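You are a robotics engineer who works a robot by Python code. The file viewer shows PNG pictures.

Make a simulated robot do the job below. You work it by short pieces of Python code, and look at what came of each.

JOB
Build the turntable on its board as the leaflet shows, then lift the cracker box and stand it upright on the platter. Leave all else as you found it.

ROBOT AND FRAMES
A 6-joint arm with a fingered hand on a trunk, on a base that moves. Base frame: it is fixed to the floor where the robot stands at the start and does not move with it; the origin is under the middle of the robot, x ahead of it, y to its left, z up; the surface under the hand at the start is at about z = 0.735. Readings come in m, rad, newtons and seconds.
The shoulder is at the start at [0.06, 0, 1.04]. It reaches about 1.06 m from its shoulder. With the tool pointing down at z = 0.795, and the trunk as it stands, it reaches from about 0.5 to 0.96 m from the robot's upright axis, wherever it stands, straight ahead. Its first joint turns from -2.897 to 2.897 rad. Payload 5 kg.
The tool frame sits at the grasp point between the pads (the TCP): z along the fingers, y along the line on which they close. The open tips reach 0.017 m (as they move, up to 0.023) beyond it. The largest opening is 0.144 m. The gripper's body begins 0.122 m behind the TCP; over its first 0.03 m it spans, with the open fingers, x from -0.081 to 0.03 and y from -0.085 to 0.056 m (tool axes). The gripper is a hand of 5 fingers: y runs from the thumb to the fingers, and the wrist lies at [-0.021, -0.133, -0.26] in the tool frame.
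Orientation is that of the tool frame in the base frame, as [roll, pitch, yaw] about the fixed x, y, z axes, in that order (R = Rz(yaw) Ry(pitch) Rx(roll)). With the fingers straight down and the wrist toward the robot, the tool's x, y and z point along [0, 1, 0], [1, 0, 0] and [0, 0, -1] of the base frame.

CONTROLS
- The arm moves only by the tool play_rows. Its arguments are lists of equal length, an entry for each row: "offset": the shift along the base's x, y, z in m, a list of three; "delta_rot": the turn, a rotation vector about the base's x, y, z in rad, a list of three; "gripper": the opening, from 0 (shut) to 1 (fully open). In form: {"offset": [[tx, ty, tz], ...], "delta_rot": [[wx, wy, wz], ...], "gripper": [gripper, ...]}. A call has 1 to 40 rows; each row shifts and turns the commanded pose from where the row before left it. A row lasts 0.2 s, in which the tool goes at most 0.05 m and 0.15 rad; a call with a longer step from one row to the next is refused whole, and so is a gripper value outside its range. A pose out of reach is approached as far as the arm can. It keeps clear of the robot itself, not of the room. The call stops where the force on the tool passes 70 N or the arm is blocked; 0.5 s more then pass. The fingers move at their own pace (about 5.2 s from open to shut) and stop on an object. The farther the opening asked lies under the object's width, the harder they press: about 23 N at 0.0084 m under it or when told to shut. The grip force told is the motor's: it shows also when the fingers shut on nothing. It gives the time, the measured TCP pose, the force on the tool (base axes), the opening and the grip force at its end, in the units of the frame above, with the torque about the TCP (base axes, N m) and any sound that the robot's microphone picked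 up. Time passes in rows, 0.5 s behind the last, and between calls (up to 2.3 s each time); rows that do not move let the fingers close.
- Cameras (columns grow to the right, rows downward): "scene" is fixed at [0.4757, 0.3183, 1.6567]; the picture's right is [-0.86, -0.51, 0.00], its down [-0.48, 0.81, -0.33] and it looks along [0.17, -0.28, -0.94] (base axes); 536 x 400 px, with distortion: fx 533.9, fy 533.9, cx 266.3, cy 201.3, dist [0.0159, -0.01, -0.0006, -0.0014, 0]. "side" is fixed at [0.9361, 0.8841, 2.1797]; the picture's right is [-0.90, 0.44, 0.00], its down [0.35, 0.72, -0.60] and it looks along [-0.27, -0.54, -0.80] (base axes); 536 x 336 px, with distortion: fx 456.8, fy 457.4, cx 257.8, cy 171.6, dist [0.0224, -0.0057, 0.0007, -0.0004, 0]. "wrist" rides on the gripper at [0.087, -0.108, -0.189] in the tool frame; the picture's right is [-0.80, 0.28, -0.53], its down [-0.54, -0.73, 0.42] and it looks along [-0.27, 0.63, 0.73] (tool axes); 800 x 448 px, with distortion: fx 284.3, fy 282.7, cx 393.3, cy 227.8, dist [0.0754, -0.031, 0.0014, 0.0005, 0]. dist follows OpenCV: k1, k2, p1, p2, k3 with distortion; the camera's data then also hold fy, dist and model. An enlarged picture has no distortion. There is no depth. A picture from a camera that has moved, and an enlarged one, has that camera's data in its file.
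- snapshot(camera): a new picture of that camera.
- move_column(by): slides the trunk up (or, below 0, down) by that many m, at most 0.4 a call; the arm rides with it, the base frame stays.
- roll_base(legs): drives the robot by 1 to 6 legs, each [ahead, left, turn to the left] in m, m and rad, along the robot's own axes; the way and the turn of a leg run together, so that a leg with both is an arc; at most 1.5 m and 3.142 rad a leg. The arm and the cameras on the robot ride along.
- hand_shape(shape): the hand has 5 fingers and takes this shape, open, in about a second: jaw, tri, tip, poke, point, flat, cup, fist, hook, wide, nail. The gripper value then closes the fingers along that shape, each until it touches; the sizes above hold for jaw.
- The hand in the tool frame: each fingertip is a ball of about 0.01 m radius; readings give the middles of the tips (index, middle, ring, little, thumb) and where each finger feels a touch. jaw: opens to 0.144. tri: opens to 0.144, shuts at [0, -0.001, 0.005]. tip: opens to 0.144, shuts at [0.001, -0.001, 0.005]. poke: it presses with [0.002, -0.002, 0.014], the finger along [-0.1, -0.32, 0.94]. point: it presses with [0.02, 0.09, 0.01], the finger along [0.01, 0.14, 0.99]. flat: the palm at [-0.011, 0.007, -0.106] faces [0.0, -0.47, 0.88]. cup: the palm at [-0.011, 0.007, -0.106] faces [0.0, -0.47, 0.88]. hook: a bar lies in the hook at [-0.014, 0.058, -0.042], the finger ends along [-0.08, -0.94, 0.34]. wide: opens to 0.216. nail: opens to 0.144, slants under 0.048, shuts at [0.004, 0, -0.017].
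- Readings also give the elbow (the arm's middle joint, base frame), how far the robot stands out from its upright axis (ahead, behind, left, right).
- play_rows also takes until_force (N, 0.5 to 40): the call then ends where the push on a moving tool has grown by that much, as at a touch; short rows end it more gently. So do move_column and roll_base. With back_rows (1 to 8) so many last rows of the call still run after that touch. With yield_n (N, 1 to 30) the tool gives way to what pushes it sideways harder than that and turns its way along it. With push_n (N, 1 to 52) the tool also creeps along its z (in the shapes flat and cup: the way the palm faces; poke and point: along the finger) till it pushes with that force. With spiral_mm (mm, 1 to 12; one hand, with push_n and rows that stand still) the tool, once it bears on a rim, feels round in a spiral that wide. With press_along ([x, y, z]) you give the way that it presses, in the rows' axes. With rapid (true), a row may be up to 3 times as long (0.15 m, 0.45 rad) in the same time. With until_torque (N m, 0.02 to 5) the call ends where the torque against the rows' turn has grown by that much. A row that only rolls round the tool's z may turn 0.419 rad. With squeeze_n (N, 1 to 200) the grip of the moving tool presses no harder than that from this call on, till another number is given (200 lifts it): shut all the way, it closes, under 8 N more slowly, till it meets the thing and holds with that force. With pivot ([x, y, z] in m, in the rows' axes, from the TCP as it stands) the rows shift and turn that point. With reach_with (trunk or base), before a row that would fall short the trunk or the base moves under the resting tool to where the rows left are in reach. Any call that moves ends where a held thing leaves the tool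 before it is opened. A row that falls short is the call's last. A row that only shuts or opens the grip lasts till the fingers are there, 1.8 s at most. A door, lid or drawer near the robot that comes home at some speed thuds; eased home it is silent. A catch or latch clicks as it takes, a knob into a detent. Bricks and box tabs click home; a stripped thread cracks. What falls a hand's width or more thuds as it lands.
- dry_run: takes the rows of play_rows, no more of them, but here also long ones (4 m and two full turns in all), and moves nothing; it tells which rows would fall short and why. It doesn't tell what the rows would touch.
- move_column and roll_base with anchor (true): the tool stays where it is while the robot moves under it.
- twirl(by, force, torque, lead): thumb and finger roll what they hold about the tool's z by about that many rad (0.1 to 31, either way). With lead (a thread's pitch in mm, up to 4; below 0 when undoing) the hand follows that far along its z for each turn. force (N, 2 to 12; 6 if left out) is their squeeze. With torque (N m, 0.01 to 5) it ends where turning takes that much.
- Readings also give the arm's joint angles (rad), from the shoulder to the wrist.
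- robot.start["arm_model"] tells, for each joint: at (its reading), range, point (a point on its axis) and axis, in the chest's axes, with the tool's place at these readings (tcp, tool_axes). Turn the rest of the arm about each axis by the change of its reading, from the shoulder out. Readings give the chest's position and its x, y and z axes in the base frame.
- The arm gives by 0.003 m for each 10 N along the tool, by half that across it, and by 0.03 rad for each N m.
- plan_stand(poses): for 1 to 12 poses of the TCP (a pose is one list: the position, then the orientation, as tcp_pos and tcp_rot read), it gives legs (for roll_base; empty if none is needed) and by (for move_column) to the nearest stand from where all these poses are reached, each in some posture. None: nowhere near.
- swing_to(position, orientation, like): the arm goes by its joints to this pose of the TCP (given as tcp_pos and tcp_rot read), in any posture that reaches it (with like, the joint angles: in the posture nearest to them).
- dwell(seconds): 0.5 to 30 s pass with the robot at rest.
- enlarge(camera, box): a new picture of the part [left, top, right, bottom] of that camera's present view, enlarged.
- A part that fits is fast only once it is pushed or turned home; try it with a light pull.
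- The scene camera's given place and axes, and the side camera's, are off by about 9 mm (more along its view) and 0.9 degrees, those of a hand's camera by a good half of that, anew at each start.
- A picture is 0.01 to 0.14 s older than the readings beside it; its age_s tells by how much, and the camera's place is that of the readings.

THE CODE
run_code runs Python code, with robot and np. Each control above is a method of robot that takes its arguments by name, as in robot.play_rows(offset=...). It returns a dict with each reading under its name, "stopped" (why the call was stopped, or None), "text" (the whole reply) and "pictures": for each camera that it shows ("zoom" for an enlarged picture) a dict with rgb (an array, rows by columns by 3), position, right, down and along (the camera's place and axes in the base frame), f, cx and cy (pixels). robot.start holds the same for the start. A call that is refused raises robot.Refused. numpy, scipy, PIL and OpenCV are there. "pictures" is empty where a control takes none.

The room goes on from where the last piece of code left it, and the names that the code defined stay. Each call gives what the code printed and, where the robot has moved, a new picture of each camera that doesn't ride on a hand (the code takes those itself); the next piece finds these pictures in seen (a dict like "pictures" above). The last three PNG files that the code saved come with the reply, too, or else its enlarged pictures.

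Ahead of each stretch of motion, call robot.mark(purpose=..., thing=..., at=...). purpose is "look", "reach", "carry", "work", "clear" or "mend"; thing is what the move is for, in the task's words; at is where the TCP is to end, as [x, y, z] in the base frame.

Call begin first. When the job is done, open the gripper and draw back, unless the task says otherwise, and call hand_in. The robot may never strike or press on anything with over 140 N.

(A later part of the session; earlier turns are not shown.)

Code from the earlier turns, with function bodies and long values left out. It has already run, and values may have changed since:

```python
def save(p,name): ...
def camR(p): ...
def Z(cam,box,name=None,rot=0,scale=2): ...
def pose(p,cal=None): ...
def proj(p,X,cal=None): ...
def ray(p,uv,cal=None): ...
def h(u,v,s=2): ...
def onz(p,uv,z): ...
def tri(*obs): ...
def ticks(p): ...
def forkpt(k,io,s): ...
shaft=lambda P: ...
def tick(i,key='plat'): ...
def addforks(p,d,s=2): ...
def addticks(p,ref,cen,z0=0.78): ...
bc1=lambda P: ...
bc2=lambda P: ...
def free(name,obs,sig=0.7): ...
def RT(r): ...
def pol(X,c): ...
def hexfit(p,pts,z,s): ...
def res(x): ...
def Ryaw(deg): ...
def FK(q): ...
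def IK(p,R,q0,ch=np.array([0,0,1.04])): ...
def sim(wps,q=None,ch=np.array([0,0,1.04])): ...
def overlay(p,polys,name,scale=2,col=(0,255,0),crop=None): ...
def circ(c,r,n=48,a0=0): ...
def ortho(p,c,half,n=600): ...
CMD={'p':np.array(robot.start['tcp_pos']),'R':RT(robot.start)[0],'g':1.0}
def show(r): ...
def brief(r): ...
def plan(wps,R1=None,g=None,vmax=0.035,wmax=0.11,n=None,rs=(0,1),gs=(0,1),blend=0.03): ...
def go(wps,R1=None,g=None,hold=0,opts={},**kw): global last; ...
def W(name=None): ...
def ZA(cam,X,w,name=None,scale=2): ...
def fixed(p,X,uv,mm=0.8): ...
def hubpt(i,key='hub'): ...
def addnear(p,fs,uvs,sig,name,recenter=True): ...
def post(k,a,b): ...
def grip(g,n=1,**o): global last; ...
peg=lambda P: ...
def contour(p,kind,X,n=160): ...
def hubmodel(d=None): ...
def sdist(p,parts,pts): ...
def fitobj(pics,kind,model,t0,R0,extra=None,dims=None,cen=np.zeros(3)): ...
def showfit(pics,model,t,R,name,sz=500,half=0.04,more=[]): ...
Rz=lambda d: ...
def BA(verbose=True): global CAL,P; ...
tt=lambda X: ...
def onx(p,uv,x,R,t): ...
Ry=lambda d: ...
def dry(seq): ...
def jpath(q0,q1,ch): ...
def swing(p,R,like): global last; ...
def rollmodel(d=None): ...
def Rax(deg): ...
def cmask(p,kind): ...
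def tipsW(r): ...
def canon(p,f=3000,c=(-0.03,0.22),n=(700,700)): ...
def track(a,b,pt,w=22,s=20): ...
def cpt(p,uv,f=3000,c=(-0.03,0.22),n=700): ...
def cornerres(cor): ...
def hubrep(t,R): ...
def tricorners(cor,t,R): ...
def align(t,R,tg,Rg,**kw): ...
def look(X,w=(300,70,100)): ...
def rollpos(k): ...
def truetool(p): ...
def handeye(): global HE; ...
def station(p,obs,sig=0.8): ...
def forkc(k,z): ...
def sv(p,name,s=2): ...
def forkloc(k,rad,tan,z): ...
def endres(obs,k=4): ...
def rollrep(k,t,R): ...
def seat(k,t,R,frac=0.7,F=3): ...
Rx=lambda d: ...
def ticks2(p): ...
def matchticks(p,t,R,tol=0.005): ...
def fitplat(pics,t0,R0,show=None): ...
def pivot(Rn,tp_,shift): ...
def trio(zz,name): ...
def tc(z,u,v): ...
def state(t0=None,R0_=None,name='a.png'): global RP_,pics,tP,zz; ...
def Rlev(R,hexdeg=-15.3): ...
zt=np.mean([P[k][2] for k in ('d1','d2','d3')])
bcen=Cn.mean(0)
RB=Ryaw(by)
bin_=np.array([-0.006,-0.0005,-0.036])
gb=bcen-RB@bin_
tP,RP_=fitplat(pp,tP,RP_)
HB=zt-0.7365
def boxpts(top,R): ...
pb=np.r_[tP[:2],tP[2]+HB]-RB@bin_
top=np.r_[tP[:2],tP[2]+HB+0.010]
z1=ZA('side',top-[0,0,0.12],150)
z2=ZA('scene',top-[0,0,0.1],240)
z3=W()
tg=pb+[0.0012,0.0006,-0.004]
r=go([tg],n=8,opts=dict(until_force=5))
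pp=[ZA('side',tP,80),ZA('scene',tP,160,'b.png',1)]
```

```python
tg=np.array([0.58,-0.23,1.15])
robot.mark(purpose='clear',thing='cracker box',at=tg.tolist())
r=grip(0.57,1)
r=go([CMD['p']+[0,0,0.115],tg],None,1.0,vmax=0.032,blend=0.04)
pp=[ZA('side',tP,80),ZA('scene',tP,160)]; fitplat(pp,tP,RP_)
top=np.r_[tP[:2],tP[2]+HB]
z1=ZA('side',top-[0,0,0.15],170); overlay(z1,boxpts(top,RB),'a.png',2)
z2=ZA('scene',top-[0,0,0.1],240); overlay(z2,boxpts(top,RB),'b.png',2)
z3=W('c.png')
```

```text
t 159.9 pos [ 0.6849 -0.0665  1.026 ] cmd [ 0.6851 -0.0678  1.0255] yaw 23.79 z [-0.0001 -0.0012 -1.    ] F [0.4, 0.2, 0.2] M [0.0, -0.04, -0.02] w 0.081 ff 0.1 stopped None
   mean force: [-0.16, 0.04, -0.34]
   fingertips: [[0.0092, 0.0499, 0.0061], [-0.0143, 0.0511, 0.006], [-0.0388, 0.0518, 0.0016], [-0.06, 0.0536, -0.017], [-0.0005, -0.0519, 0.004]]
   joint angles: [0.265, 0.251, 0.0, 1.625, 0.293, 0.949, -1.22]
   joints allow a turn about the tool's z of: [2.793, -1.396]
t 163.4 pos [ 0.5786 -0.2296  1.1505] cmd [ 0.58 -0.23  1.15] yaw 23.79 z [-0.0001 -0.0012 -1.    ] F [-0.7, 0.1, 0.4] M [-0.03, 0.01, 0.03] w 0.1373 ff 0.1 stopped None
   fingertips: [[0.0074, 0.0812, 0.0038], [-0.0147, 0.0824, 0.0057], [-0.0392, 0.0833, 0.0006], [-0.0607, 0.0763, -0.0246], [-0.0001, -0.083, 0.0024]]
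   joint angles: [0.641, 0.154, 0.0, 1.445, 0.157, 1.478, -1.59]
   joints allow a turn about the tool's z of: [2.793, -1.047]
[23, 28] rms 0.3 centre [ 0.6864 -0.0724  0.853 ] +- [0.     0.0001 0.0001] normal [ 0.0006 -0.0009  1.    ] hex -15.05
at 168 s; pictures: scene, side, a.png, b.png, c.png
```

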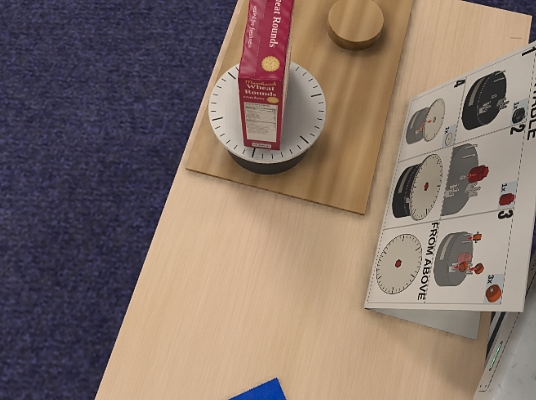

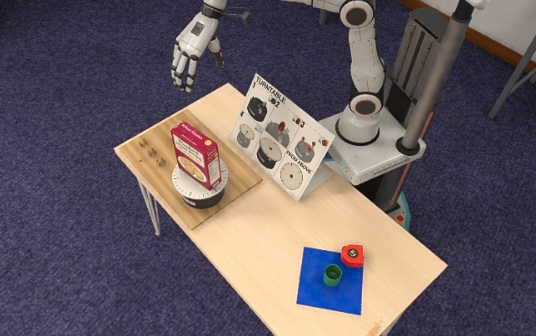

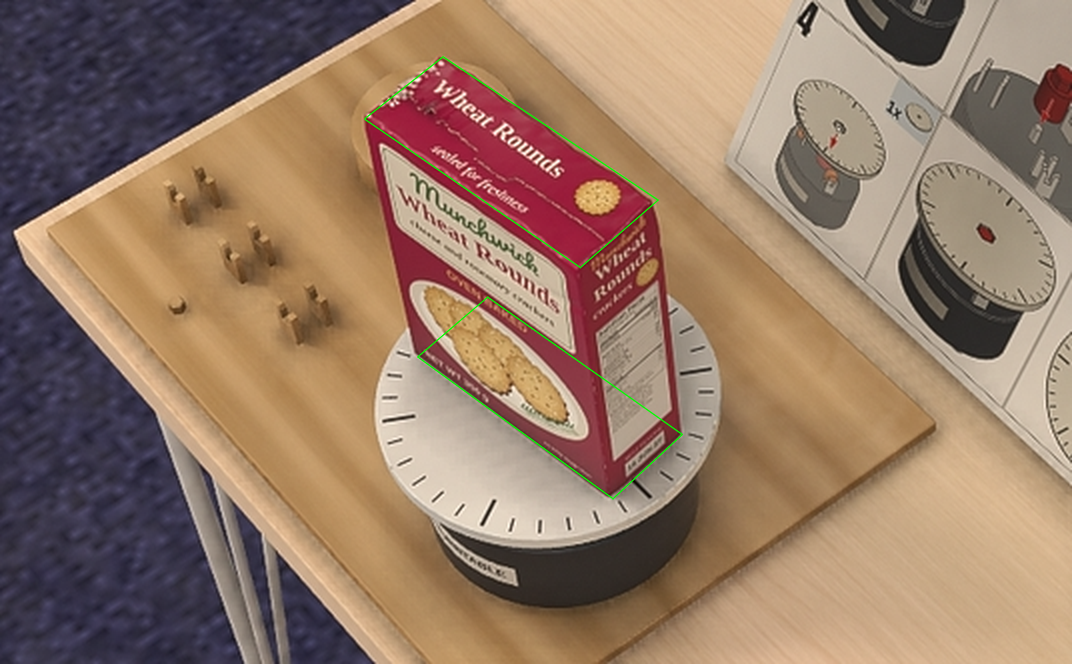

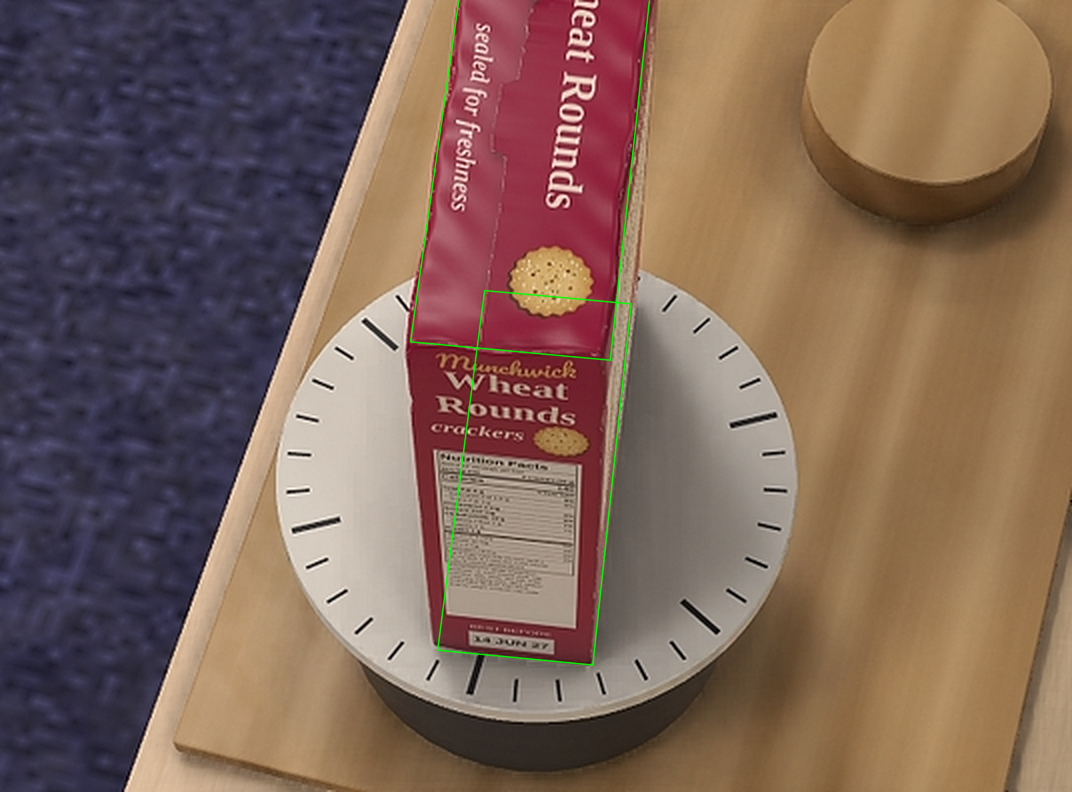

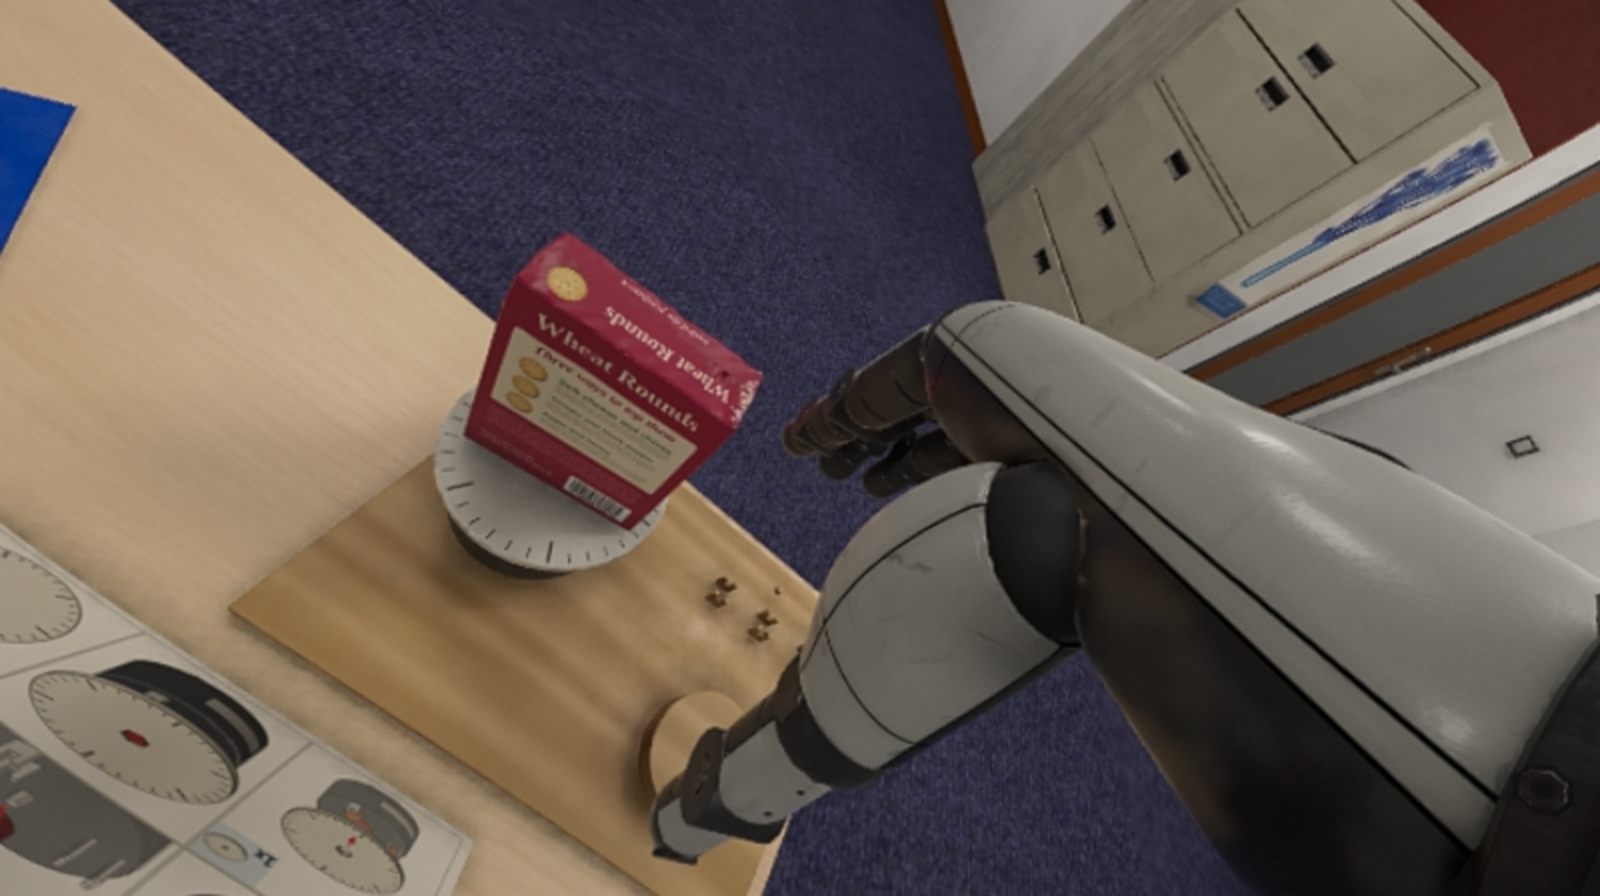

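Request:
hand_in()

```text
Handed in.
```

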